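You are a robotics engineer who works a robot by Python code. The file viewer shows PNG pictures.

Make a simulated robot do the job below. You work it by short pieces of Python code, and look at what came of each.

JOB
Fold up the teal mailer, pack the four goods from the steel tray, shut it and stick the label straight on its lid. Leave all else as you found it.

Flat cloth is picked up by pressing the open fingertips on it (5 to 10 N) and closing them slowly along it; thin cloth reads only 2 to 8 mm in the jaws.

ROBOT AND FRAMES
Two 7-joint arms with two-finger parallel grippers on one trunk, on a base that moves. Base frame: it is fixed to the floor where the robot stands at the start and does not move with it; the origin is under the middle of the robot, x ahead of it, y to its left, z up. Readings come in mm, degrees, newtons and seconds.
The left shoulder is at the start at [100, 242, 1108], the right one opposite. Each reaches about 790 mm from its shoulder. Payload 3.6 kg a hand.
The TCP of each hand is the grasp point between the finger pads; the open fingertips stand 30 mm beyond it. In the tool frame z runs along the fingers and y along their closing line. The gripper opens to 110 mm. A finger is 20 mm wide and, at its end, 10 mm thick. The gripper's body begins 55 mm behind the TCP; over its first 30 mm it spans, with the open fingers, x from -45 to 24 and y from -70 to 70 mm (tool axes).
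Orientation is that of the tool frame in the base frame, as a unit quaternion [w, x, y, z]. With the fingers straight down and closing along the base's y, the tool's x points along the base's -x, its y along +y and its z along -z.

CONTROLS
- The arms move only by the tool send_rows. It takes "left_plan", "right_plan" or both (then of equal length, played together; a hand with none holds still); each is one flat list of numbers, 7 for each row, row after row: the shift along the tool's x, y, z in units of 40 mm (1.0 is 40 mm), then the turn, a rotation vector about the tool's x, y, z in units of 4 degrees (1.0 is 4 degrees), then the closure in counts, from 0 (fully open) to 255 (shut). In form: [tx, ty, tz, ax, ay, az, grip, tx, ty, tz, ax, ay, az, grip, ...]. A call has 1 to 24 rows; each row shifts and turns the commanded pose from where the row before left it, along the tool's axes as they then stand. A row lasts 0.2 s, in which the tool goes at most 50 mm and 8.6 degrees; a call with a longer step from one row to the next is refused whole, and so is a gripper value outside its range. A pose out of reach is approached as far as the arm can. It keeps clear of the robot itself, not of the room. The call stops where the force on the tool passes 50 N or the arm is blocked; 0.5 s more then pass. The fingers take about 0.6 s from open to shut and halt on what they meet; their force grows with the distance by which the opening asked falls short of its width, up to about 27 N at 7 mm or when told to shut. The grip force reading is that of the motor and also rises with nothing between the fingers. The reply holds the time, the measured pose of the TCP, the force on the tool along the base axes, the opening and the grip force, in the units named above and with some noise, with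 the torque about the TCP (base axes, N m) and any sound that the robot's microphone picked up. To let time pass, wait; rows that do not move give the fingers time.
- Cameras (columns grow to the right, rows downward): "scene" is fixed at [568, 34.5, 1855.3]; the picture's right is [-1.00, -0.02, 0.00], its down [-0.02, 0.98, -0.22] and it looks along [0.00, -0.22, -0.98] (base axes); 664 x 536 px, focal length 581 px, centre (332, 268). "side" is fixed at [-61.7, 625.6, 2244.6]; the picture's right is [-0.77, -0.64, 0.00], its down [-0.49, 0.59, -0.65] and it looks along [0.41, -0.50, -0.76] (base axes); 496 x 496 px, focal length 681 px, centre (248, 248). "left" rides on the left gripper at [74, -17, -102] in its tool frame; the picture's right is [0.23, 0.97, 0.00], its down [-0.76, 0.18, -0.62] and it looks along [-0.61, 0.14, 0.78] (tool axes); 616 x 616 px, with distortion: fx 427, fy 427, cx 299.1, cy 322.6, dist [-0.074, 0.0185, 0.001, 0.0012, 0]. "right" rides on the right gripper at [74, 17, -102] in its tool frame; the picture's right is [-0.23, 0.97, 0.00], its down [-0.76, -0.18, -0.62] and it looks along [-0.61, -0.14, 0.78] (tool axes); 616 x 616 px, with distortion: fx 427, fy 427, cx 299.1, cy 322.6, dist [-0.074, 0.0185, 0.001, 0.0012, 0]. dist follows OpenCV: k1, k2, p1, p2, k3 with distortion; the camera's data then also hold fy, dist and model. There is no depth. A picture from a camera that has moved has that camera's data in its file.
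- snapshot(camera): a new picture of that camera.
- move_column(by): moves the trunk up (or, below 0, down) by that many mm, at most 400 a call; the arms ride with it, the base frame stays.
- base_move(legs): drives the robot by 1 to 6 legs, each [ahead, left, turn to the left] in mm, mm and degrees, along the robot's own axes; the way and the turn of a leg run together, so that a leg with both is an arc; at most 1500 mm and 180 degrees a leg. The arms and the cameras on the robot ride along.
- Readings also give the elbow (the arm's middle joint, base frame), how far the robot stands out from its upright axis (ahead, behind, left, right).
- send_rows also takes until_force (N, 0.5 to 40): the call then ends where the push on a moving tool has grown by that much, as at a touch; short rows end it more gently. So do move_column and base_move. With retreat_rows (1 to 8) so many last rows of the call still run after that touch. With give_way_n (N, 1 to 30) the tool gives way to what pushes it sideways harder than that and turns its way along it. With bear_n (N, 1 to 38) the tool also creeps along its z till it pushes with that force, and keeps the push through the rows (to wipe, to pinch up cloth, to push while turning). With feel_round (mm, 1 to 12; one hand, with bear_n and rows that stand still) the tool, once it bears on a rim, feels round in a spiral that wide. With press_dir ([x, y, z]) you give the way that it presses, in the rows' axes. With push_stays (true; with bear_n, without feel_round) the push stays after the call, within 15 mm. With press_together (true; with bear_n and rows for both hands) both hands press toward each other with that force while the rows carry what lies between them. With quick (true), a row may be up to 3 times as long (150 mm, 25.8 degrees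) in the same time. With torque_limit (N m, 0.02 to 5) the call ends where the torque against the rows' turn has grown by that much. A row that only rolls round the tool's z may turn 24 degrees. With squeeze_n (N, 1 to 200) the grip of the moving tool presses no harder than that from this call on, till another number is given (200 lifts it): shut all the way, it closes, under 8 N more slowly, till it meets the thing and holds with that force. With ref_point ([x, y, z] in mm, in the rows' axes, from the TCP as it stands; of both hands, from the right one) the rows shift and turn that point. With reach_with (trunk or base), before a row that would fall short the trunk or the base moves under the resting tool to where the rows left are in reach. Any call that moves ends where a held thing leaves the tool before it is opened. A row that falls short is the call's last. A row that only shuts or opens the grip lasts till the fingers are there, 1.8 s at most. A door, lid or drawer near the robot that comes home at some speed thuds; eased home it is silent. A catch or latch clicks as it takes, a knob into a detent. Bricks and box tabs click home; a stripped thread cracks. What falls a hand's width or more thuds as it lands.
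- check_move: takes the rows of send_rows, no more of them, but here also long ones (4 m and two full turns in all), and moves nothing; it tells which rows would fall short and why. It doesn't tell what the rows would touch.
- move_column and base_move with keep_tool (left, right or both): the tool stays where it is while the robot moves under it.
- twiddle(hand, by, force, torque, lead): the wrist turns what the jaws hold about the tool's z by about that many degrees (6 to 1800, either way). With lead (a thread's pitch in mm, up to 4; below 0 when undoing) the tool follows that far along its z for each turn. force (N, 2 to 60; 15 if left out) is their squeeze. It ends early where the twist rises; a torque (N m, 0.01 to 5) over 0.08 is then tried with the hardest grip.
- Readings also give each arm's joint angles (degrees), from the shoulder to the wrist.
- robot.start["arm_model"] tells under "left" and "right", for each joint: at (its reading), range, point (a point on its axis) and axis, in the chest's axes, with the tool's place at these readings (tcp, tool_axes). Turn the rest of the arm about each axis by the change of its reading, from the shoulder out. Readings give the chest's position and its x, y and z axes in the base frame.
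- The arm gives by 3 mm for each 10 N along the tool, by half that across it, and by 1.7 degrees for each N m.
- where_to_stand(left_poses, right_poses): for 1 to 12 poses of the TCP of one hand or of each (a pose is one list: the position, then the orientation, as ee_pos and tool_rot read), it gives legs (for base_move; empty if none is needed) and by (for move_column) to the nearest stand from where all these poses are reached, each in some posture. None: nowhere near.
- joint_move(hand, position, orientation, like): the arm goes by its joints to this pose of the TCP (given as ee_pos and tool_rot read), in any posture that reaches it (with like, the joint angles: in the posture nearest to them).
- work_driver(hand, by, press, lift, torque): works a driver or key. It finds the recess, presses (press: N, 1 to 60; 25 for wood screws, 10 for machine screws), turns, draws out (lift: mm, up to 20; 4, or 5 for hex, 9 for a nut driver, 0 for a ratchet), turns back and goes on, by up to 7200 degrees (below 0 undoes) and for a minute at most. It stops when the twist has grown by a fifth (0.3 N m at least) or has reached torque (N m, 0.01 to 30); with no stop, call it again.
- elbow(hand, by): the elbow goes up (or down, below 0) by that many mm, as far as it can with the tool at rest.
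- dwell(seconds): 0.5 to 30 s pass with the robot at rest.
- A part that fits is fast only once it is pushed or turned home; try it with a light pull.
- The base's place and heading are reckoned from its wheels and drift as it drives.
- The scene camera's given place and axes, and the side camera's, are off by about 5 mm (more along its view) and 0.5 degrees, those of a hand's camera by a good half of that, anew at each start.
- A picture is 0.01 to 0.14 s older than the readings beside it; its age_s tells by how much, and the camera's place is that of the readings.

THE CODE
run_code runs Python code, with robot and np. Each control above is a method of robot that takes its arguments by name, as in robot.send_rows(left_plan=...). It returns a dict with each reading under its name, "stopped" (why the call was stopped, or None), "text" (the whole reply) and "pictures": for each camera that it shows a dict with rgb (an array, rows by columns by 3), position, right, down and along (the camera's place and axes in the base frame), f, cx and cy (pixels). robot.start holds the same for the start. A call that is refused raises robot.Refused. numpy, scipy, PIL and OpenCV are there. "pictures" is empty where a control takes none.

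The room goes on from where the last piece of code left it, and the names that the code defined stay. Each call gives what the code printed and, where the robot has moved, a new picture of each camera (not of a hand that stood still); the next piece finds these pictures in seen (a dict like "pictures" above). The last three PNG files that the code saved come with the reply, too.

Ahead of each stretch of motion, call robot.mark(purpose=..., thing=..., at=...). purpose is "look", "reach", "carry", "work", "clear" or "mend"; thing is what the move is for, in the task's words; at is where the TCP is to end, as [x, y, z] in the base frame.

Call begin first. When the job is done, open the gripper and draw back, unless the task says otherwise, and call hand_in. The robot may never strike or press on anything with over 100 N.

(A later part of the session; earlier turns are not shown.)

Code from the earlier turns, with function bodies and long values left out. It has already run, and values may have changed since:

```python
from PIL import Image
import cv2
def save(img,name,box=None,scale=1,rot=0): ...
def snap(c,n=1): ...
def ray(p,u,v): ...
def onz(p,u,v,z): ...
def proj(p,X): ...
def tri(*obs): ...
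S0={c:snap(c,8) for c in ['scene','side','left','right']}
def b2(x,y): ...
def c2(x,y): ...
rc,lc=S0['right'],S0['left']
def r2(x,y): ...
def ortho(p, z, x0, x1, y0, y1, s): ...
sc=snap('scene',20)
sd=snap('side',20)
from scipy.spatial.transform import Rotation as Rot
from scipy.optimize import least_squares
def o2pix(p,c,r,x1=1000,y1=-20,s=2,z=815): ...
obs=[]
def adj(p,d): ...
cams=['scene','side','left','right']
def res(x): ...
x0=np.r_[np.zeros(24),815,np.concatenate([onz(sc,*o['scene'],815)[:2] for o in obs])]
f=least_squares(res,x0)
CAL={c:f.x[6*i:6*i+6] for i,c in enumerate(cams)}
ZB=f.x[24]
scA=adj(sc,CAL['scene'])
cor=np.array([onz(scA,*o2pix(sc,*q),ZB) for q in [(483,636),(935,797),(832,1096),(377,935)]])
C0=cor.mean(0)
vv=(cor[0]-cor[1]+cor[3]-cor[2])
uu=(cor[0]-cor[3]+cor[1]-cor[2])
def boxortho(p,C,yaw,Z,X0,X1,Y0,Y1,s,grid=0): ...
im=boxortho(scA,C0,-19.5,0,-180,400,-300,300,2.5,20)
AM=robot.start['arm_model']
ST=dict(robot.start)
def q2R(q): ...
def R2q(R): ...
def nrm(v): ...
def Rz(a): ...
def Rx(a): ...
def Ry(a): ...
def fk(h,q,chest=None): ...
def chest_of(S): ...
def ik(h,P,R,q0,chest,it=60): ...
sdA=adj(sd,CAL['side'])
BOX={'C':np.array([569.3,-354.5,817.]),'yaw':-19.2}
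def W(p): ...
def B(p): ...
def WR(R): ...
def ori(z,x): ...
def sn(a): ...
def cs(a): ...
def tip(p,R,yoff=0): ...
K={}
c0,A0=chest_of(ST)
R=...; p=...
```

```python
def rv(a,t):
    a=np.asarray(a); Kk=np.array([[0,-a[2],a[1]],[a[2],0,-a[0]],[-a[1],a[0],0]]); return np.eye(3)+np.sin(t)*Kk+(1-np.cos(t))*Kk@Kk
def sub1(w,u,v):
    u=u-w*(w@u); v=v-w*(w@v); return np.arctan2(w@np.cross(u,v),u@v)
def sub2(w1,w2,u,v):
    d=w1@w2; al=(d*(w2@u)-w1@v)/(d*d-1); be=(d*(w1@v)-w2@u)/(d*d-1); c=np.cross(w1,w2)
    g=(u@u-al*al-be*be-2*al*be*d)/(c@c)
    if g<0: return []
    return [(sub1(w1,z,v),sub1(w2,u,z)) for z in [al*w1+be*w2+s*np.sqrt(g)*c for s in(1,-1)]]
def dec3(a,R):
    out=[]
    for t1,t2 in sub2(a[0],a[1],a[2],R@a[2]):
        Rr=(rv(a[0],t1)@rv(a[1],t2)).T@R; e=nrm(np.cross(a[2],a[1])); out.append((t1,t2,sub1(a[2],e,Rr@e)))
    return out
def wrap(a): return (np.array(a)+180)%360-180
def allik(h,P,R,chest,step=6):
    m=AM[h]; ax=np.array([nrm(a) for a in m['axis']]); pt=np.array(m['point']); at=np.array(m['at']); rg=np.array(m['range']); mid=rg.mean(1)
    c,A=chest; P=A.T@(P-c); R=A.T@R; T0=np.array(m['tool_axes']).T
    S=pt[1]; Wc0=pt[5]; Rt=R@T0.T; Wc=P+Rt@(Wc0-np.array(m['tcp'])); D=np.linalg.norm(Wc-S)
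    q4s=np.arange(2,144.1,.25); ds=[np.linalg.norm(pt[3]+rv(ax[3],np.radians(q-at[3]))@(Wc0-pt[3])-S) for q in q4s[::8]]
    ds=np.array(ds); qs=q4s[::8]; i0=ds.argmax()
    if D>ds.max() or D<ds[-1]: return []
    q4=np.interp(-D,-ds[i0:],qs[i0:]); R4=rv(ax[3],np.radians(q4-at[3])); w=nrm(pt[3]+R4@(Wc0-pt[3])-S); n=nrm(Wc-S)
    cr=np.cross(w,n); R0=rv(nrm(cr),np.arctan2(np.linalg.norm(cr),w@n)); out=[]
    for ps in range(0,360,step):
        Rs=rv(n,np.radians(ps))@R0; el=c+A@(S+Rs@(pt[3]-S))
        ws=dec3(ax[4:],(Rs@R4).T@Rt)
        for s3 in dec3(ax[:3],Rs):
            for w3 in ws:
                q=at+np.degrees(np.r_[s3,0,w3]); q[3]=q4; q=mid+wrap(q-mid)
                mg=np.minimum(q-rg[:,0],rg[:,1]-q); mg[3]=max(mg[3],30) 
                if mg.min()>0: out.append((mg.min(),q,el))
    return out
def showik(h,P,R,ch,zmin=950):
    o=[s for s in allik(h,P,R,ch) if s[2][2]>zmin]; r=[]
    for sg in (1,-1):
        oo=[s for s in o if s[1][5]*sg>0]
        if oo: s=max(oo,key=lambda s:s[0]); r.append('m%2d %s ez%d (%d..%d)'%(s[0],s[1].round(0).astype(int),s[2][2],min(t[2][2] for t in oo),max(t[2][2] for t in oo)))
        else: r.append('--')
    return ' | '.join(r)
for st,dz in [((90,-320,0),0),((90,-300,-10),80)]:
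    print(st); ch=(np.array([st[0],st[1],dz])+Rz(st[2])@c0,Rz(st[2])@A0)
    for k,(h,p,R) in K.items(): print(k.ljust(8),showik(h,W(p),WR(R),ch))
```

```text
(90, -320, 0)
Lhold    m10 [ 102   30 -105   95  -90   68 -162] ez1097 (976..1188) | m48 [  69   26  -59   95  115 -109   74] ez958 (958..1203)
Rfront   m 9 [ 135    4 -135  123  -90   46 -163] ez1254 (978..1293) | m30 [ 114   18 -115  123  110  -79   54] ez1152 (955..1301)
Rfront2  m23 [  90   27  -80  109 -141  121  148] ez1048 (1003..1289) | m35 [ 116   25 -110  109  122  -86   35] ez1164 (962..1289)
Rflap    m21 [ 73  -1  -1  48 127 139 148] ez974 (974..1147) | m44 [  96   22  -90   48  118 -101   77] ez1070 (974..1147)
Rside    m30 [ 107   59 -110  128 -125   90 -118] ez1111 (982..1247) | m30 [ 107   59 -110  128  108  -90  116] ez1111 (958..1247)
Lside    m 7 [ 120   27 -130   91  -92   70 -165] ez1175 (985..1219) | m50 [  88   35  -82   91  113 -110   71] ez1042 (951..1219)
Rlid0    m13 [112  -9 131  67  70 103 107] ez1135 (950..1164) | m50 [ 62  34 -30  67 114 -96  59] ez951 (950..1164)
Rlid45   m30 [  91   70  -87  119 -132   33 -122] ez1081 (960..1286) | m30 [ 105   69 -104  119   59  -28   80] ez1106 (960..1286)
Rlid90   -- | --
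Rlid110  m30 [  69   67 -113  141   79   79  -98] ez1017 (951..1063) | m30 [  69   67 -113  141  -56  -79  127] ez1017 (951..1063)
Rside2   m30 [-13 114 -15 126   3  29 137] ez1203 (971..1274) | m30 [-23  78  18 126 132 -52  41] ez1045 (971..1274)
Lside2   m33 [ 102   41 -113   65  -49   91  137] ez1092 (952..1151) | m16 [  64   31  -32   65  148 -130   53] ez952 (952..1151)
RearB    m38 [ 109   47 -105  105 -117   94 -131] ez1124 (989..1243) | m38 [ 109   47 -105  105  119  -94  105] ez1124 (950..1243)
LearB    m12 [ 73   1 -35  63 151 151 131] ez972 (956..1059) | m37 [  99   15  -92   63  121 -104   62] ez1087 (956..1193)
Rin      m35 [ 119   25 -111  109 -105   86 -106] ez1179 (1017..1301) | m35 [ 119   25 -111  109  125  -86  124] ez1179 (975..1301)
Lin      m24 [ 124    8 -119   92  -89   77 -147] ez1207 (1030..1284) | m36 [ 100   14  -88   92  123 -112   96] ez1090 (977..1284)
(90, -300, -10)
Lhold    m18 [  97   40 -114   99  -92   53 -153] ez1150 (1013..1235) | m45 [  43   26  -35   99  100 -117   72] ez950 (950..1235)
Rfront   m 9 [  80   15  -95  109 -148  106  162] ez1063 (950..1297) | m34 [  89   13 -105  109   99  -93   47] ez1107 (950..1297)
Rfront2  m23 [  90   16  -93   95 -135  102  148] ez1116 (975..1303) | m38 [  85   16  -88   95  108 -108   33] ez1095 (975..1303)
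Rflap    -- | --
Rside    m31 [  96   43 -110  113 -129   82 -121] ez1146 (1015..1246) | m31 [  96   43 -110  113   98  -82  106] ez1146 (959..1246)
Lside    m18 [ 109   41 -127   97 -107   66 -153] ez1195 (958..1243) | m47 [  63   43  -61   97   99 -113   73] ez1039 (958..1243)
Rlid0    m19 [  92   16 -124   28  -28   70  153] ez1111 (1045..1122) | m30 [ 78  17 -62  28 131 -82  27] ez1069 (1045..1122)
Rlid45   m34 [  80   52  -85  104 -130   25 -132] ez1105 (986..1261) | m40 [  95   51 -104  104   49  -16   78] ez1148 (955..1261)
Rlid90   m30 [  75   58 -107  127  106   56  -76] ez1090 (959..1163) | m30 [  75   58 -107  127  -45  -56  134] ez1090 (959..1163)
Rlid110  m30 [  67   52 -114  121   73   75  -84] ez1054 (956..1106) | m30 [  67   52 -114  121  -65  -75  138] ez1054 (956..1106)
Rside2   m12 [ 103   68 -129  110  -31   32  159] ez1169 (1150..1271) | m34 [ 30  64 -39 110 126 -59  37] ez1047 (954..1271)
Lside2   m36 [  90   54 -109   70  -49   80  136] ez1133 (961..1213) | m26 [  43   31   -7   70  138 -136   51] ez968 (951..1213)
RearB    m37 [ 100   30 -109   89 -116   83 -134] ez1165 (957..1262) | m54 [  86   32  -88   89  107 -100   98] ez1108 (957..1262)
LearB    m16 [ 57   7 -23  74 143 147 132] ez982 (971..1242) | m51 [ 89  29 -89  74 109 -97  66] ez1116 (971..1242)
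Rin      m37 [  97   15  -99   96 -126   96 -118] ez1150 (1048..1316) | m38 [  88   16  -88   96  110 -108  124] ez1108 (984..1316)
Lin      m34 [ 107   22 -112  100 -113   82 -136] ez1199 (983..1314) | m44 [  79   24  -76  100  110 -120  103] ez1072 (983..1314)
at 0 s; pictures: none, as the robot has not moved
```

```python
R=ori([0,0,-1],[-1,0,0]); K['Rflap']=('right',tip([232,-175,0],R,-55),R)
for st,dz in [((125,-260,-13),0),((140,-230,-19),0)]:
    print(st); ch=(np.array([st[0],st[1],dz])+Rz(st[2])@c0,Rz(st[2])@A0)
    for k,(h,p,R) in K.items(): print(k.ljust(8),showik(h,W(p),WR(R),ch))
from scipy.spatial.transform import Slerp
GR={'left':0,'right':0}
def upd(r):
    for k,v in r.items():
        if k not in('pictures',): ST[k]=v
    return r
def pose(h): return np.array(ST[h+'_ee_pos'],float),q2R(ST[h+'_tool_rot'])
def bpose(h): p,R=pose(h); return B(p),Rz(-BOX['yaw'])@R
def g4(gap): return float(np.clip(255*(1-gap/110),0,255))
def dense(h,wps,step=40,rot=7.5,start=None):
    # wps: (P,R,grip[,nrows]) in base frame -> list of poses, one per row
    p0,R0=start if start is not None else pose(h); g0=GR[h]; out=[]
    for w in wps:
        p1,R1,g1=np.array(w[0],float),w[1],(g0 if w[2] is None else w[2])
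        rvv=Rot.from_matrix(R0.T@R1).as_rotvec()
        n=max(1,int(np.ceil(max(np.linalg.norm(p1-p0)/step,np.degrees(np.linalg.norm(rvv))/rot)-1e-6)))
        if len(w)>3: n=max(n,w[3])
        for i in range(1,n+1): out.append((p0+(p1-p0)*i/n,R0@Rot.from_rotvec(rvv*i/n).as_matrix(),g0+(g1-g0)*i/n))
        p0,R0,g0=p1,R1,g1
    return out
def torows(p0,R0,ps):
    rows=[]
    for p,R,g in ps:
        rows+=list(R0.T@(p-p0)/40)+list(np.degrees(Rot.from_matrix(R0.T@R).as_rotvec())/4)+[int(round(g))]; p0,R0=p,R
    return [float(x) for x in rows]
def bw(wps): return [(W(w[0]),WR(w[1]))+tuple(w[2:]) for w in wps]
def rep(r,hs=('left','right')):
    print('t',r.get('clock'),'stopped:',r.get('stopped'))
    for h in hs:
        p,R=bpose(h); print(h,'Btcp',p.round(1),'tip',(p+30*R[:,2]).round(1),'z',R[:,2].round(2),'x',R[:,0].round(2),'F',(np.array(ST[h+'_force'])@Rz(BOX['yaw'])).round(1),'gap',ST[h+'_finger_gap'],ST[h+'_finger_force'],'q',np.round(ST[h+'_joint angles']).astype(int))
    for l in r['text'].split('\n'):
        if not any(l.startswith(s) for s in('clock','left_','right_','trunk travel','robot x','stands out','chest')): print('  >',l)
def go(L=None,Rr=None,step=40,rot=7.5,check=False,quiet=False,**kw):
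    D={h:dense(h,w,step,rot) for h,w in (('left',L),('right',Rr)) if w}
    n=max(len(d) for d in D.values())
    for h in D: D[h]+=[D[h][-1]]*(n-len(D[h]))
    prev={h:pose(h) for h in D}
    for i in range(0,n,24):
        a={h+'_plan':torows(*prev[h],D[h][i:i+24]) for h in D}
        if check:
            print(robot.check_move(**a)['text']); return
        r=upd(robot.send_rows(**a,**kw))
        for h in D: GR[h]=D[h][i:i+24][-1][2]; prev[h]=pose(h)
        if r['stopped']: break
    if not quiet: rep(r,tuple(D))
    return r
```

```text
(125, -260, -13)
Lhold    m30 [  94   45  -96  114 -107   70 -140] ez1067 (952..1217) | m30 [  63   39  -56  114  110 -103   89] ez952 (952..1217)
Rfront   m13 [  82   19  -85  123 -151  124  155] ez998 (974..1307) | m30 [ 113   14 -113  123  109  -80   47] ez1149 (951..1307)
Rfront2  m26 [  97   21  -88  107 -132  112  146] ez1075 (1007..1299) | m36 [ 116   18 -110  107  123  -85   26] ez1167 (966..1299)
Rflap    m17 [ 78  -6 -16  38 146 129 154] ez1001 (999..1123) | m31 [  96    8  -91   38  119 -101   68] ez1070 (999..1127)
Rside    m30 [ 107   51 -109  123 -123   90 -128] ez1113 (964..1226) | m30 [ 107   51 -109  123  110  -90  105] ez1113 (964..1226)
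Lside    m25 [ 115   47 -119  112 -112   81 -147] ez1143 (1002..1224) | m32 [  66   46  -57  112  116 -130   97] ez980 (958..1224)
Rlid0    m16 [ 70  -7  30  51 145 138 127] ez960 (950..1130) | m44 [  72   22  -37   51  116 -101   50] ez974 (950..1130)
Rlid45   m32 [ 114   57 -114  111 -111   17 -130] ez1131 (969..1251) | m32 [ 114   57 -114  111   78  -17   58] ez1131 (969..1251)
Rlid90   m30 [  88   69 -109  140  119   46  -76] ez1063 (967..1218) | m30 [  88   69 -109  140  -37  -46  128] ez1063 (967..1204)
Rlid110  m30 [  78   66 -117  137   79   66  -82] ez1030 (957..1131) | m30 [  78   66 -117  137  -65  -66  134] ez1030 (957..1131)
Rside2   m27 [-34 120   9 116  -7  40 140] ez1194 (1112..1259) | m30 [ 21  65 -14 116 134 -77  50] ez972 (950..1259)
Lside2   m21 [ 112   65 -123   95  -44   69  151] ez1115 (957..1227) | m18 [  44   55  -28   95  146 -102   48] ez957 (957..1227)
RearB    m34 [ 114   35 -113   99 -108   86 -138] ez1149 (1000..1240) | m44 [  98   38  -91   99  119 -105  101] ez1085 (962..1240)
LearB    m17 [ 122   26 -127   89  -91   75 -155] ez1186 (951..1230) | m46 [  91   33  -80   89  118 -115   87] ez1054 (951..1230)
Rin      m36 [ 119   18 -110  107 -104   85 -114] ez1182 (1022..1310) | m36 [ 119   18 -110  107  126  -85  116] ez1182 (980..1310)
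Lin      m36 [ 115   22 -106  107 -109   91 -131] ez1160 (1001..1301) | m36 [ 115   22 -106  107  125  -91  103] ez1160 (981..1301)
(140, -230, -19)
Lhold    m30 [  73   48  -71  120 -125   86 -139] ez999 (953..1209) | m30 [  60   44  -55  120  106 -100   95] ez953 (953..1209)
Rfront   m15 [  87   19  -90  123 -144  116  156] ez1023 (974..1307) | m30 [ 113   13 -113  123  109  -80   42] ez1149 (951..1307)
Rfront2  m30 [  97   19  -88  106 -131  111  141] ez1078 (1010..1298) | m37 [ 112   17 -104  106  122  -91   24] ez1147 (970..1298)
Rflap    m10 [ 85 -12 -10  23 147 117 156] ez1040 (1039..1095) | m20 [  96   -3  -92   23  120 -100   57] ez1070 (1039..1095)
Rside    m30 [ 107   48 -109  119 -121   89 -134] ez1115 (968..1225) | m30 [ 107   48 -109  119  111  -89   98] ez1115 (968..1225)
Lside    m30 [ 113   54 -116  119 -118   85 -140] ez1128 (981..1235) | m30 [  63   51  -55  119  116 -129  105] ez981 (958..1235)
Rlid0    m18 [ 102   17 -125   38  -33   76  153] ez1087 (983..1103) | m35 [ 80  16 -50  38 125 -98  41] ez1007 (980..1103)
Rlid45   m17 [ 113   51 -113  106  -87   16 -154] ez1133 (976..1231) | m38 [ 106   53 -104  106   98  -21   36] ez1110 (956..1231)
Rlid90   m30 [  91   67 -110  136  116   39  -68] ez1067 (971..1209) | m30 [  91   67 -110  136  -44  -39  132] ez1067 (971..1193)
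Rlid110  m30 [  70   66 -105  134   77   54  -71] ez1018 (961..1142) | m30 [  70   66 -105  134  -75  -54  138] ez1018 (961..1142)
Rside2   m23 [-41 124  18 110 -10  46 139] ez1190 (1088..1244) | m27 [ 32  59 -22 110 136 -87  52] ez954 (954..1244)
Lside2   m26 [-38 121  14 105 -15  56 135] ez1188 (961..1246) | m21 [ 29  61 -16 105 143 -94  48] ez961 (961..1246)
RearB    m28 [ 114   30 -113   95 -106   86 -143] ez1150 (1007..1250) | m45 [  89   33  -79   95  118 -117  100] ez1047 (953..1250)
LearB    m24 [ 117   36 -117   97 -104   83 -148] ez1159 (1013..1230) | m45 [  90   39  -80   97  118 -114   94] ez1054 (957..1230)
Rin      m37 [ 115   17 -105  106 -109   91 -120] ez1162 (1004..1309) | m37 [ 115   17 -105  106  125  -91  114] ez1162 (983..1309)
Lin      m32 [ 116   25 -106  112 -110   90 -123] ez1163 (998..1308) | m32 [ 116   25 -106  112  124  -90  111] ez1163 (977..1308)
at 0 s; pictures: none, as the robot has not moved
```

```python
robot.mark(purpose='reach',thing='teal mailer',at=[510,-425,972])
r=upd(robot.base_move(legs=[[146,-248,-13]])); rep(r); print(ST['robot x, y, heading'],ST['chest position'],ST['left_ee_pos'],ST['right_ee_pos'])
```

```text
t 2.9 stopped: None
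left Btcp [-52.1 -96.2 153.8] tip [-52.1 -96.2 123.8] z [-0. -0. -1.] x [-0.99 -0.1   0.  ] F [ 0.1  1.2 -0.5] gap 110.2 0.1 q [ 119    0  -96   96 -105   99 -116]
right Btcp [-101.9 -475.6  113.8] tip [-101.9 -475.6   83.8] z [ 0.  0. -1.] x [-0.99 -0.1   0.  ] F [ 0.5 -0.  -0.9] gap 110.0 0.1 q [ 19 134 -35 132 130 -53  28]
[113.3, -258.7, -13.2] [192.6, -278.8, 1111.1] [488.5, -428.2, 970.8] [316.7, -770.1, 930.8]
at 3 s; pictures: scene, right, left, side
```

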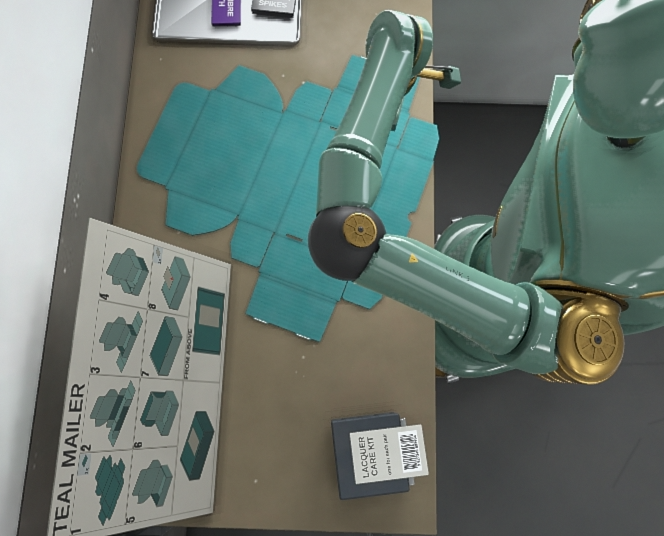

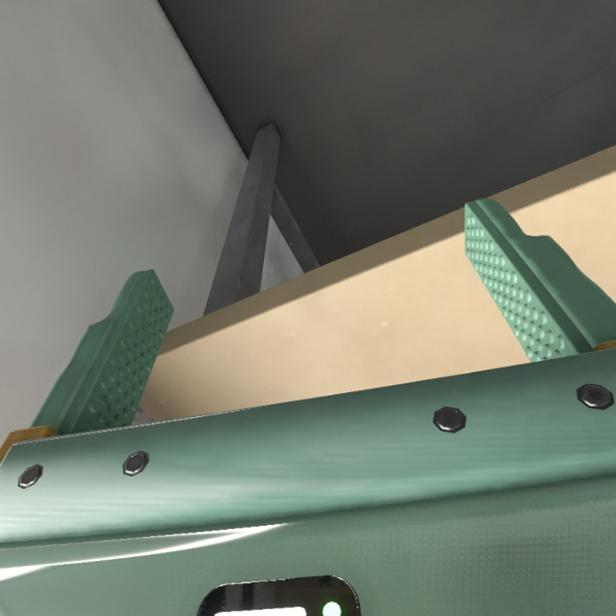

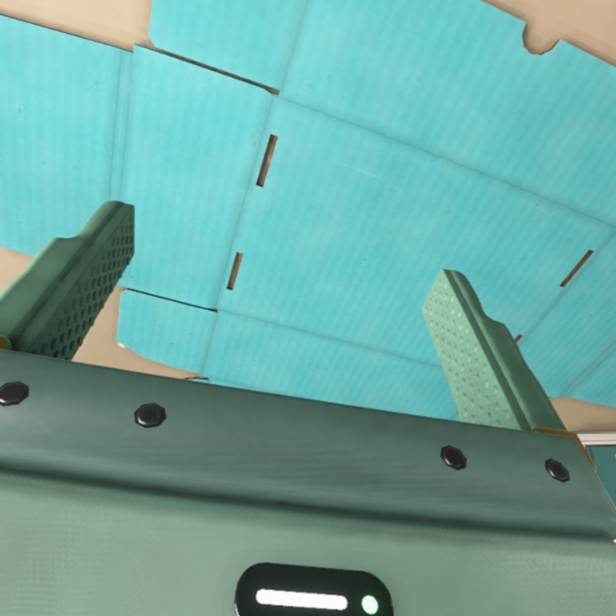

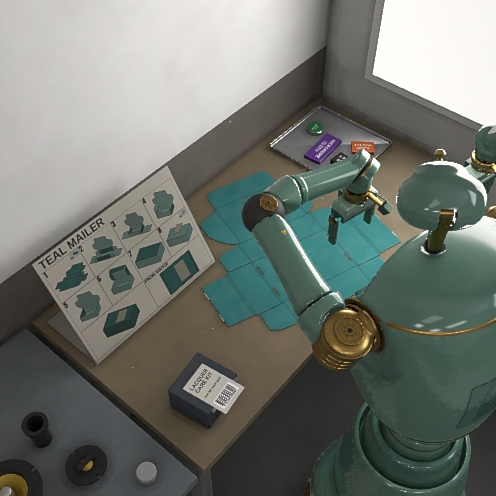

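```python
T0h={h:q2R(robot.start[h+'_tool_rot']) for h in('left','right')}
MC={h:np.r_[T0h[h].T@CAL[h][:3],T0h[h].T@CAL[h][3:]] for h in T0h}
def cam(c,n=3,raw=False):
    p=snap(c,n); p['raw']=dict(p); p['name']=c
    if c in MC:
        p['T']=pose(c)[1]; p['tcp']=pose(c)[0]
    return p if raw else fix(p)
def fix(p):
    c=p['name']; q=p['raw']
    d=np.r_[p['T']@MC[c][:3],p['T']@MC[c][3:]] if c in MC else CAL[c]
    o=adj(q,d); 
    for k in('raw','name','T','tcp'):
        if k in p: o[k]=p[k]
    return o
TH=2.5; ZH=2.5
ANG=dict(front=0,back=0,lid=0,tuck=0,eFL=0,eFR=0,eBL=0,eBR=0,dL=0,dR=0,oL=0,oR=0,sL=0,sR=0,iL=0,iR=0)
def hinge(p,ax,a):
    R=rv(np.array(ax,float),np.radians(a)); p=np.array(p,float); M=np.eye(4); M[:3,:3]=R; M[:3,3]=p-R@p; return M
def frames(A):
    F={'base':np.eye(4)}
    F['front']=hinge([-77,0,ZH],[0,1,0],A['front']); F['back']=hinge([77,0,ZH],[0,-1,0],A['back'])
    F['lid']=F['back']@hinge([151.5,0,ZH],[0,-1,0],A['lid']); F['tuck']=F['lid']@hinge([302,0,ZH],[0,-1,0],A['tuck'])
    for s,n in((1,'L'),(-1,'R')):
        F['eF'+n]=F['front']@hinge([0,s*117.5,ZH],[s,0,0],A['eF'+n]); F['eB'+n]=F['back']@hinge([0,s*117.5,ZH],[s,0,0],A['eB'+n])
        F['d'+n]=F['lid']@hinge([0,s*110,ZH],[s,0,0],A['d'+n])
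        F['o'+n]=hinge([0,s*120,ZH],[s,0,0],A['o'+n]); F['s'+n]=F['o'+n]@hinge([0,s*196.5,ZH],[s,0,0],A['s'+n]); F['i'+n]=F['s'+n]@hinge([0,s*202.5,ZH],[s,0,0],A['i'+n])
    return F
POLY={'base':[(-77,-120),(77,-120),(77,120),(-77,120)],'front':[(-77,-117.5),(-152,-117.5),(-152,-10),(-142,0),(-152,10),(-152,117.5),(-77,117.5)],'back':[(77,-117.5),(151.5,-117.5),(151.5,117.5),(77,117.5)],
 'lid':[(151.5,-110),(302,-110),(302,110),(151.5,110)],'tuck':[(302,-105),(355,-105),(367,-100),(372,-88),(372,88),(367,100),(355,105),(302,105)]}
for s,n in((1,'L'),(-1,'R')):
    e=[(80,117.5),(81,187),(84,190),(134,190),(147,165),(150,117.5)]
    POLY['eF'+n]=[(-x,s*y) for x,y in e]; POLY['eB'+n]=[(x,s*y) for x,y in e]
    POLY['d'+n]=[(x,s*y) for x,y in[(154,110),(160,128),(175,147),(195,163),(218,176),(272,176),(295,110)]]
    POLY['o'+n]=[(-77.5,s*120),(-77.5,s*196.5),(77.5,s*196.5),(77.5,s*120)]
    POLY['s'+n]=[(-73.5,s*196.5),(-73.5,s*202.5),(73.5,s*202.5),(73.5,s*196.5)]
    POLY['i'+n]=[(-73.5,s*202.5),(-70.5,s*276.5),(70.5,s*276.5),(73.5,s*202.5)]
def mp(F,k,x,y,z=None): return (F[k]@np.array([x,y,TH if z is None else z,1]))[:3]
def overlay(p,A=None,scale=2,box=None,col=(255,0,0)):
    F=frames(A or ANG); im=cv2.resize(p['rgb'],None,fx=scale,fy=scale,interpolation=cv2.INTER_CUBIC)
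    items=[(k,P) for k,P in POLY.items()]+[('base',[(sx*25,s*112.5),(sx*56,s*112.5),(sx*56,s*117),(sx*25,s*117)]) for s in(1,-1) for sx in(1,-1)]
    for k,P in items:
        for a,b in zip(P,P[1:]+P[:1]):
            X=np.array([W(mp(F,k,*(np.array(a)*(1-t)+np.array(b)*t))) for t in np.linspace(0,1,8)])
            d=X-p['position']; ok=(d@p['along'])>0.5*np.linalg.norm(d,axis=1)
            uv=(proj(p,X)+.5)*scale-.5
            for i in range(7):
                if ok[i] and ok[i+1]: cv2.line(im,tuple((uv[i]*16).astype(int)),tuple((uv[i+1]*16).astype(int)),col,1,cv2.LINE_AA,4)
    if box: im=im[int(box[1]*scale):int(box[3]*scale),int(box[0]*scale):int(box[2]*scale)]
    return im
def show(im,name): Image.fromarray(im).save(name)
l1=cam('left'); show(overlay(l1),'a.png')
save(l1['rgb'],'b.png',(200,60,340,330),5)
```

```text
at 3 s; pictures: a.png, b.png
```

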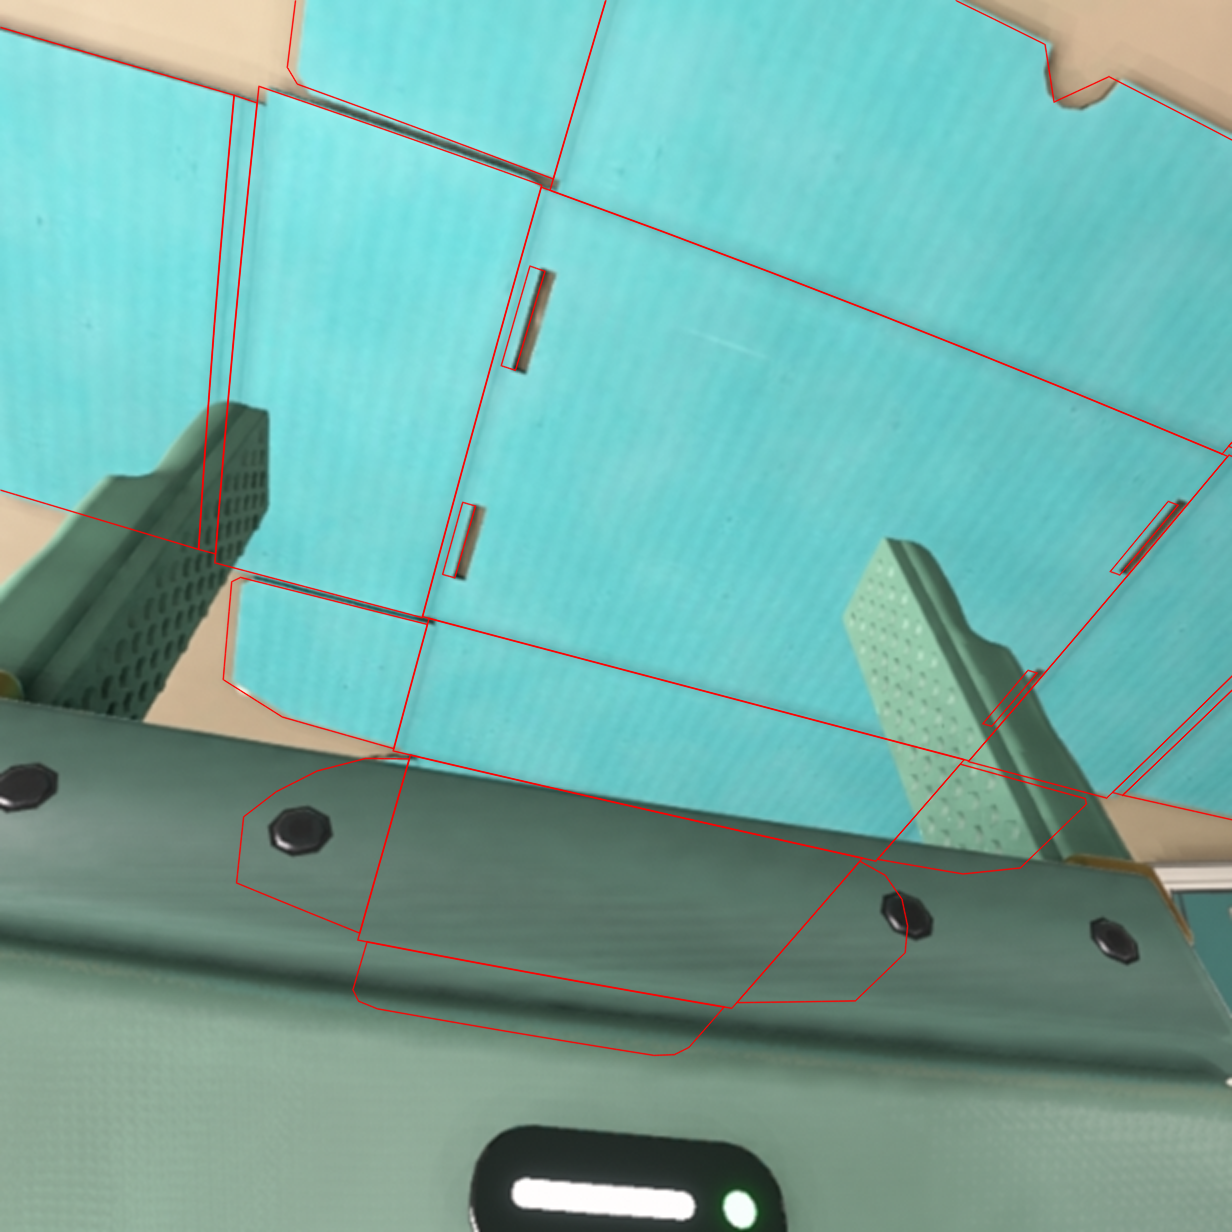

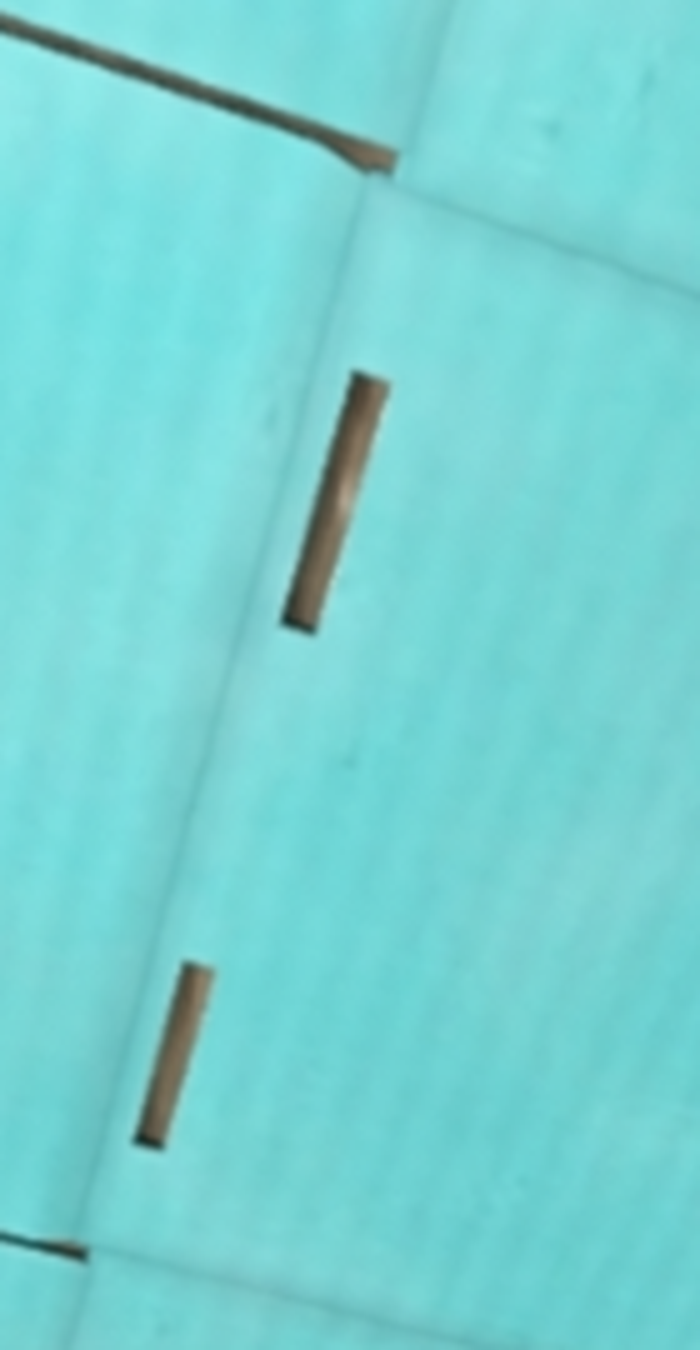

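```python
BOX['C']=W([0.3,2.6,0]); 
RD=ori([0,0,-1],[-1,0,0])
def scoopR(n,th,x):
    n=nrm(n); return ori(sn(th)*n+np.array([0,0,-cs(th)]),x)
def padtip(p,R,n,gap=110):
    # TCP for the pad tip of the finger on the side away from n at p
    s=-np.sign(R[:,1]@np.array(n,float)); return np.array(p,float)-R@np.array([0,s*gap/2,30.])
Rf=scoopR([1,0,0],3,[0,-1,0])
Lw=bw([(tip([5,52,18],RD),RD,0,14)])
Rw=bw([(padtip([-158,-90,25],Rf,[1,0,0]),Rf,0,14)])
go(Lw,Rw,check=True)
print(showik('right',Rw[0][0],Rw[0][1],chest_of(ST)))
print(showik('left',Lw[0][0],Lw[0][1],chest_of(ST)))
```

```text
right hand would fall short: row 5, 6, 14 (row 5: joint 4 at its end (1 is at the shoulder); short by 16.0 mm and 4.0 degrees; the last pose is in reach with the trunk moved by -100.0 mm; with reach_with the robot looks for a place from which the rows are in reach)
m13 [  85   25  -83  131 -150  126  154] ez1019 (993..1336) | m30 [ 119   20 -114  131  110  -81   47] ez1177 (969..1336)
m38 [ 106   23 -104  103 -117   92 -134] ez1117 (985..1262) | m40 [  87   24  -80  103  117 -119  112] ez1028 (966..1262)
at 3 s; pictures: scene, side
```

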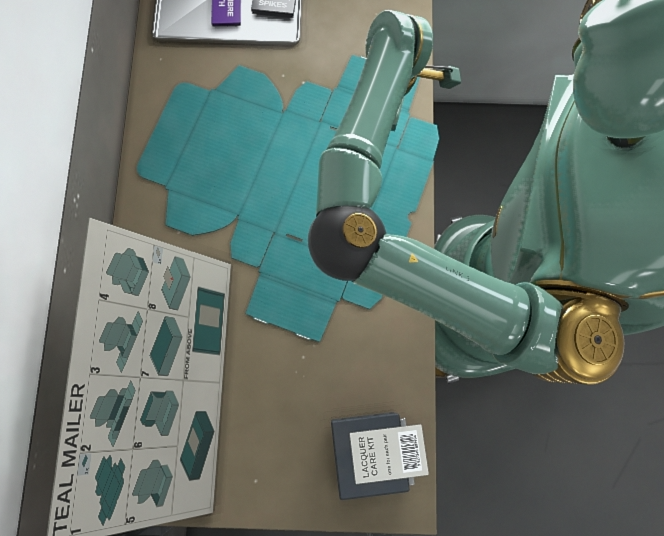

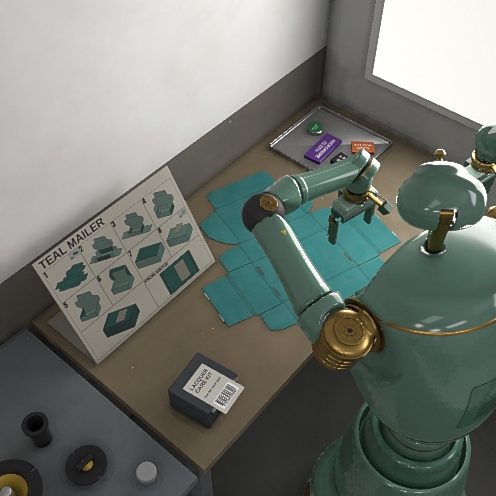

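```python
robot.mark(purpose='reach',thing='teal mailer (hold its base down)',at=list(W([5,52,32])))
go(bw([(tip([0,35,50],RD),RD,0),(tip([5,52,12],RD),RD,0,2)]))
l2=cam('left'); show(overlay(l2),'a.png')
r=go(bw([(tip([5,52,-6],RD),RD,0,4)]),until_force=4)
Pt,Rt_=W(padtip([-158,-90,62],Rf,[1,0,0])),WR(Rf)
sol=min(allik('right',Pt,Rt_,chest_of(ST)),key=lambda s:np.abs(s[1]-[105,24,-100,128,110,-85,47]).sum()); print(sol)
for t in np.linspace(0,1,9):
    q=np.array(ST['right_joint angles'])*(1-t)+t*sol[1]; p,T,pts,_=fk('right',q,chest_of(ST)); print(B(p).round(0),T[:,2].round(2),pts[3].round(0))
```

```text
t 4.8 stopped: None
left Btcp [ 5.9 49.8 44.2] tip [ 5.9 49.9 14.2] z [-0.  0. -1.] x [-1.  0.  0.] F [-0.1 -0.1  0.3] gap 110.2 0.1 q [ 110   22 -109  103 -112   86 -131]
  > left joints allow a turn about the tool's z of: [40.0, -330.0]
t 6.0 stopped: stopped in row 3 (left hand): the force on the tool changed by as much as was asked; the commanded pose now lies on the row's line, as far along as the tool got
left Btcp [ 4.9 52.6 37. ] tip [ 4.9 52.6  7. ] z [ 0.  0. -1.] x [-1.  0.  0.] F [1.3 0.2 1.9] gap 110.1 0.1 q [ 109   22 -110  103 -113   86 -131]
  > left joints allow a turn about the tool's z of: [40.0, -330.0]
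  > stopped in row 3 (left hand): the force on the tool changed by as much as was asked; the commanded pose now lies on the row's line, as far along as the tool got
(np.float64(30.0), array([ 117.22087427,   23.10964115, -104.24118461,  131.13972531,
        118.59162025,  -90.80449289,   49.23056753]), array([ 415.36774796, -679.26300812, 1173.8405913 ]))
[-102. -479.  114.] [-0. -0. -1.] [ 103. -747. 1315.]
[-106. -449.   83.] [ 0.08  0.19 -0.98] [  67. -784. 1247.]
[ -98. -394.   59.] [ 0.13  0.36 -0.92] [  66. -811. 1173.]
[ -87. -325.   49.] [ 0.12  0.5  -0.86] [ 100. -827. 1108.]
[ -81. -252.   55.] [ 0.05  0.57 -0.82] [ 161. -829. 1065.]
[ -84. -186.   68.] [-0.03  0.56 -0.83] [ 237. -816. 1052.]
[ -95. -135.   82.] [-0.09  0.44 -0.89] [ 313. -786. 1069.]
[-105. -103.   90.] [-0.07  0.24 -0.97] [ 376. -740. 1114.]
[-105.  -90.   95.] [ 0.05 -0.02 -1.  ] [ 415. -679. 1174.]
at 6 s; pictures: scene, left, side, a.png
```

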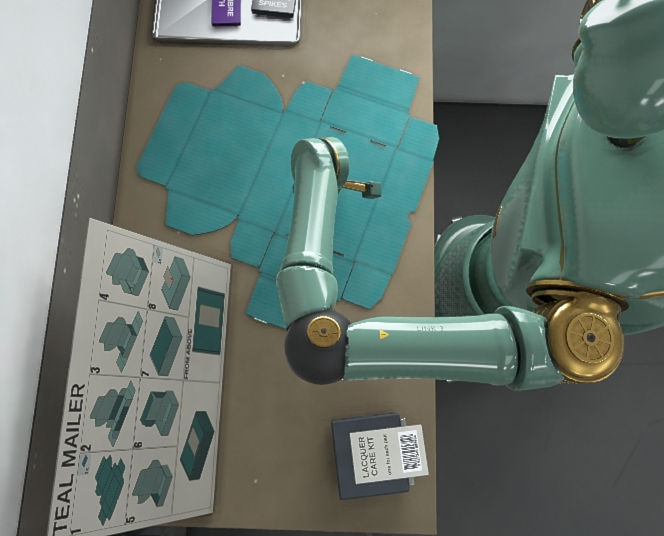

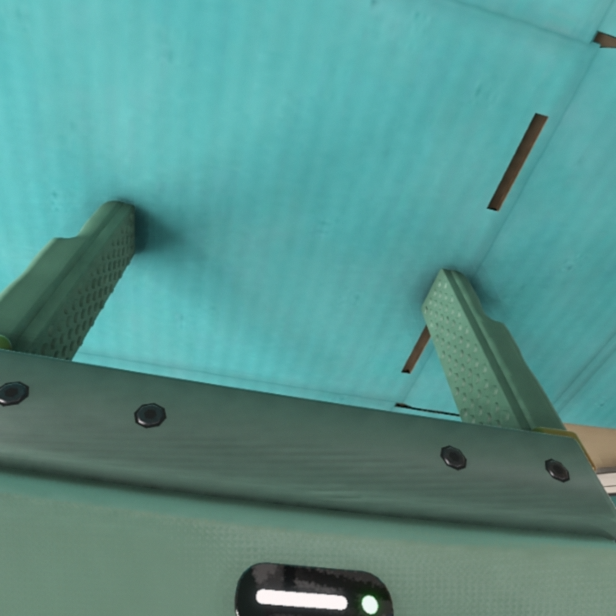

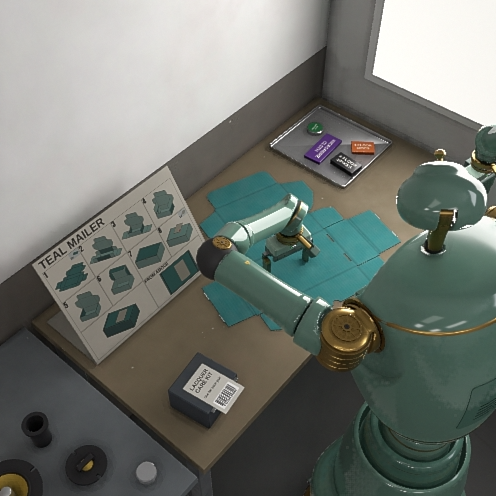

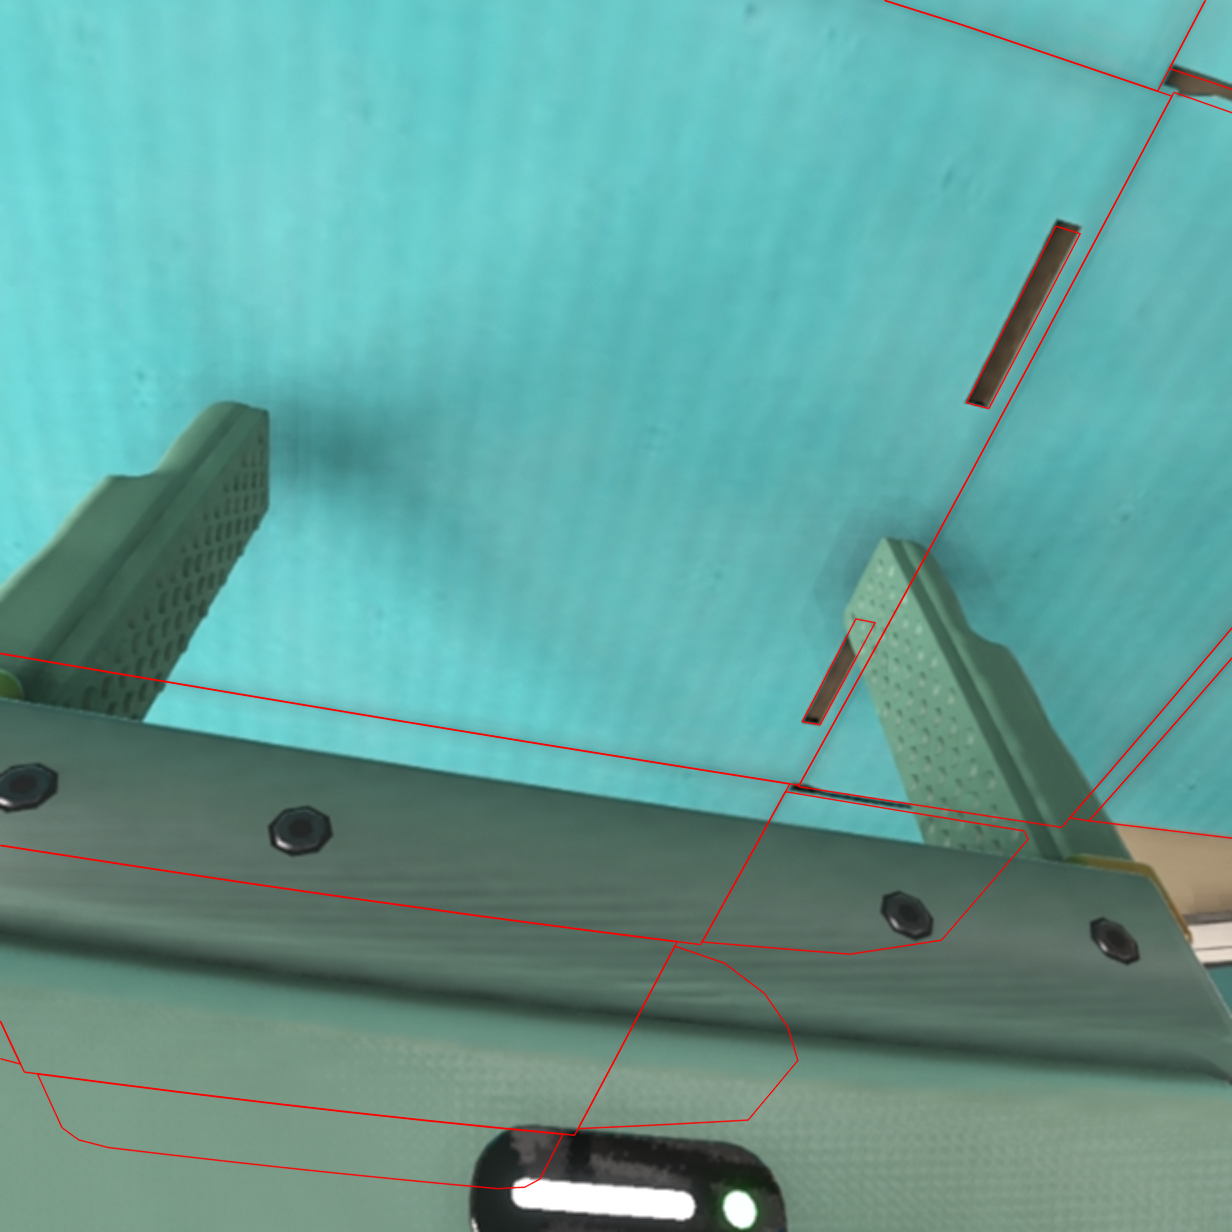

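```python
def still(h,n=2,g=None,**kw):
    if g is not None: GR[h]=g
    r=upd(robot.send_rows(**{h+'_plan':[0,0,0,0,0,0,int(round(GR[h]))]*n},**kw)); rep(r,(h,)); return r
robot.mark(purpose='work',thing='teal mailer (hold its base down)',at=list(W([5,52,36])))
r=still('left',3,bear_n=24,push_stays=True); print(ST['left_wrist_torque'])
robot.mark(purpose='reach',thing='front wall of the mailer',at=list(W(padtip([-156,-90,5],Rf,[1,0,0]))))
Pt=W(padtip([-158,-95,80],Rf,[1,0,0]))
try:
    r=upd(robot.joint_move(hand='right',position=[float(x) for x in Pt],orientation=[float(x) for x in R2q(Rt_)],like=[112,24,-100,130,118,-90,49])); rep(r)
except robot.Refused as e: print('refused',e)
r1=cam('right'); show(overlay(r1),'a.png')
```

```text
t 6.8 stopped: None
left Btcp [ 4.8 52.7 36.8] tip [ 4.9 52.7  6.8] z [ 0.  0. -1.] x [-1.  0. -0.] F [-0.4  5.9 23.1] gap 110.1 0.0 q [ 109   22 -110  103 -113   85 -131]
  > left joints allow a turn about the tool's z of: [40.0, -330.0]
[0.04, 0.07, -0.04]
t 10.4 stopped: None
left Btcp [ 4.9 52.5 36.8] tip [ 5.  52.5  6.8] z [ 0.  0. -1.] x [-1.  0. -0.] F [ 0.3  3.4 23.8] gap 109.8 0.1 q [ 110   22 -110  103 -113   86 -131]
right Btcp [-104.7  -95.4  112.7] tip [-103.   -95.4   82.7] z [ 0.06 -0.   -1.  ] x [ 0. -1.  0.] F [0.2 0.4 0.9] gap 110.0 0.1 q [ 119   25 -102  132  122  -93   49]
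at 10 s; pictures: scene, right, side, a.png
```

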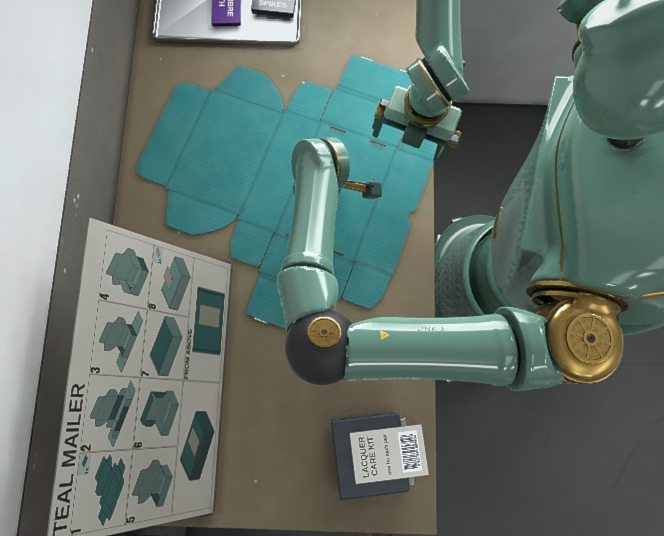

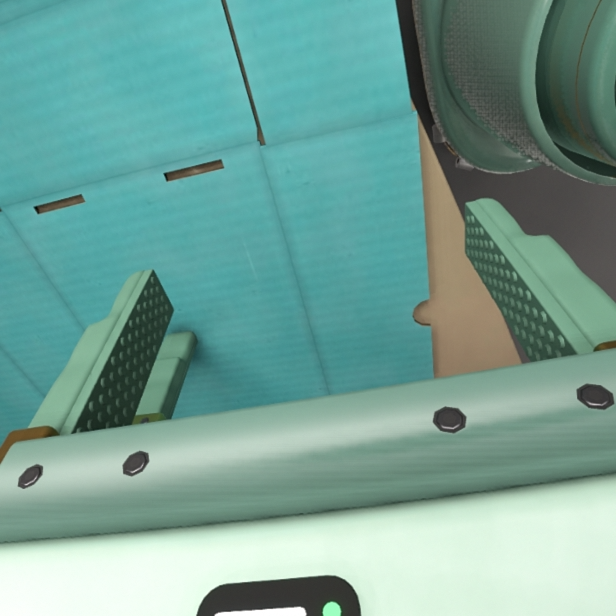

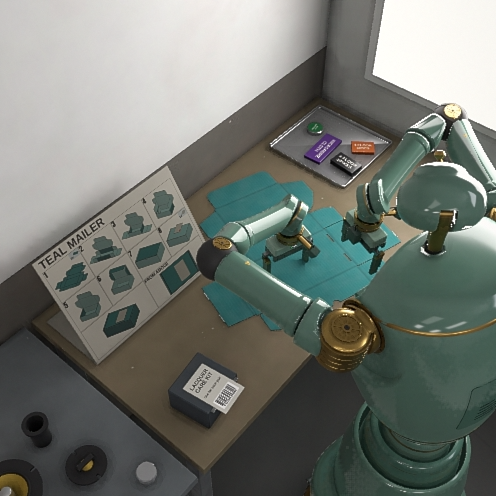

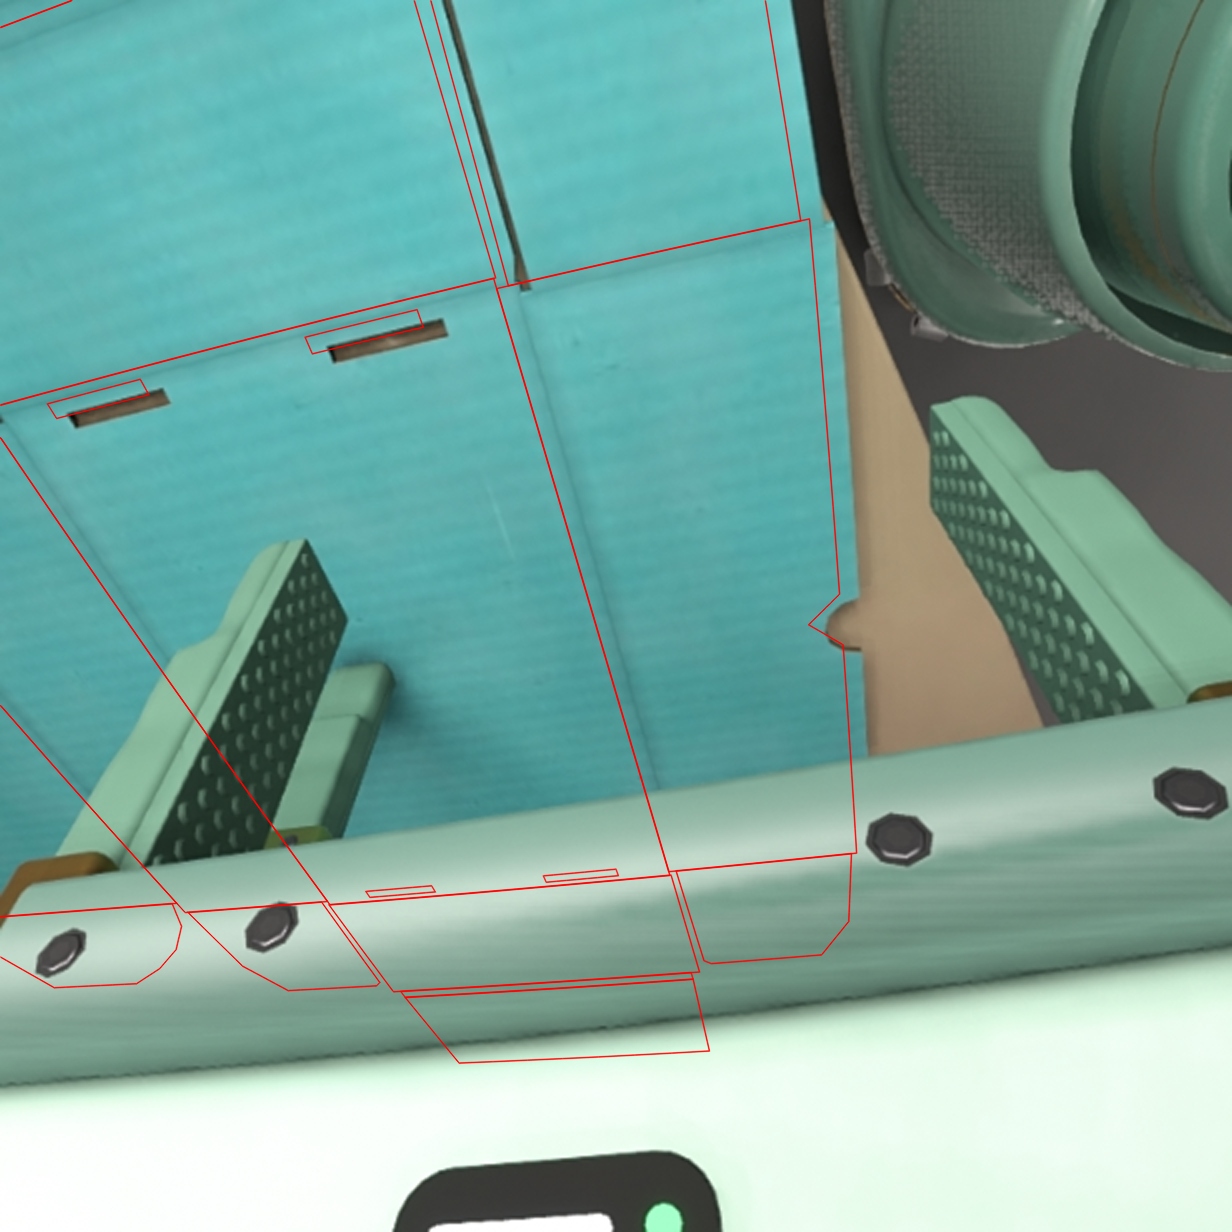

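```python
l3=cam('left')
def tiles(items,r=12,s=10):
    out=[]
    for p,u,v in items:
        u,v=int(u),int(v); a=np.pad(p['rgb'],((r,r),(r,r),(0,0)),mode='edge')[v:v+2*r+1,u:u+2*r+1]
        a=cv2.resize(a,None,fx=s,fy=s,interpolation=cv2.INTER_CUBIC).copy(); c=r*s+s//2
        for k in range(-10,11,5):
            for j in range(-10,11,5): cv2.circle(a,(c+k*s,c+j*s),2 if (k or j) else 3,(255,0,0),-1)
        cv2.putText(a,'%d,%d'%(u,v),(3,15),0,.5,(255,255,0),1); out.append(np.pad(a,((2,2),(2,2),(0,0))))
    while len(out)%4: out.append(out[0]*0)
    return np.vstack([np.hstack(out[i:i+4]) for i in range(0,len(out),4)])
show(tiles([(r1,466,203),(r1,466,255),(r1,152,270),(r1,173,310),(l1,134,206),(l1,134,253),(l1,443,269),(l1,422,307)]),'a.png')
def slotc(p,u,v,rad=60):
    a=p['rgb'].astype(float); d=(a[...,1]-a[...,0])/(a[...,1]+a[...,0]+20)
    bg=np.median(d[max(0,v-25):v+25,max(0,u-25):u+25]); m=(d<bg*0.55).astype(np.uint8)
    g=a.sum(2); m|=(g<0.55*np.median(g[max(0,v-25):v+25,max(0,u-25):u+25])).astype(np.uint8)
    n,lab=cv2.connectedComponents(m); k=lab[v,u]; ys,xs=np.nonzero(lab==k); P=np.c_[xs,ys].astype(float); c=P.mean(0)
    w,V=np.linalg.eigh(np.cov(P.T)); e=V[:,1]*np.sqrt(3*w[1]); return c-e,c+e,len(P)
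for nm,p,pts in [('l1',l1,[(267,160),(235,271),(577,268)]),('l2',l2,[(513,156)]),('l3',l3,[(517,161)]),('r1',r1,[(194,170),(60,204)])]:
    for u,v in pts:
        a,b,n=slotc(p,u,v); print(nm,a.round(1),b.round(1),n,B(onz(p,*a,819.5)).round(1),B(onz(p,*b,819.5)).round(1))
for nm,p in(('right',r1),('left',l1)):
    for y in(55,-55):
        for x in(10,-10): print(nm,x,y,proj(p['raw'],p['tcp']+p['T']@np.array([x,y,30.])).round(1))
```

```text
l1 [274.5 134.6] [259.5 184.8] 413 [ -57.1 -113.8    2.5] [ -25.7 -113.7    2.5]
l1 [239.7 252.6] [229.6 288.3] 251 [  24.2 -113.5    2.5] [  55.  -113.3    2.5]
l1 [591.2 250.8] [562.  285.5] 241 [-57.8 115.4   2.5] [-27.  115.4   2.5]
l2 [535.2 110.7] [488.9 201.4] 1263 [-57.2 114.7   2.5] [-25.4 114.7   2.5]
l3 [543.7 114.3] [493.7 208.8] 1379 [-57.7 115.5   2.5] [-25.7 115.5   2.5]
r1 [222.3 163.7] [165.1 177.3] 567 [ -61.5 -111.     2.5] [ -29.7 -110.9    2.5]
r1 [ 83.4 198.3] [ 35.7 210. ] 435 [  20.1 -110.5    2.5] [  51.8 -110.7    2.5]
right 10 55 [[453.9 198.8]]
right -10 55 [[454.9 251.5]]
right 10 -55 [[142.3 266.2]]
right -10 -55 [[165.1 309.2]]
left 10 55 [[456.2 264.6]]
left -10 55 [[433.5 307.6]]
left 10 -55 [[146.7 198.7]]
left -10 -55 [[145.6 251. ]]
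at 10 s; pictures: a.png
```

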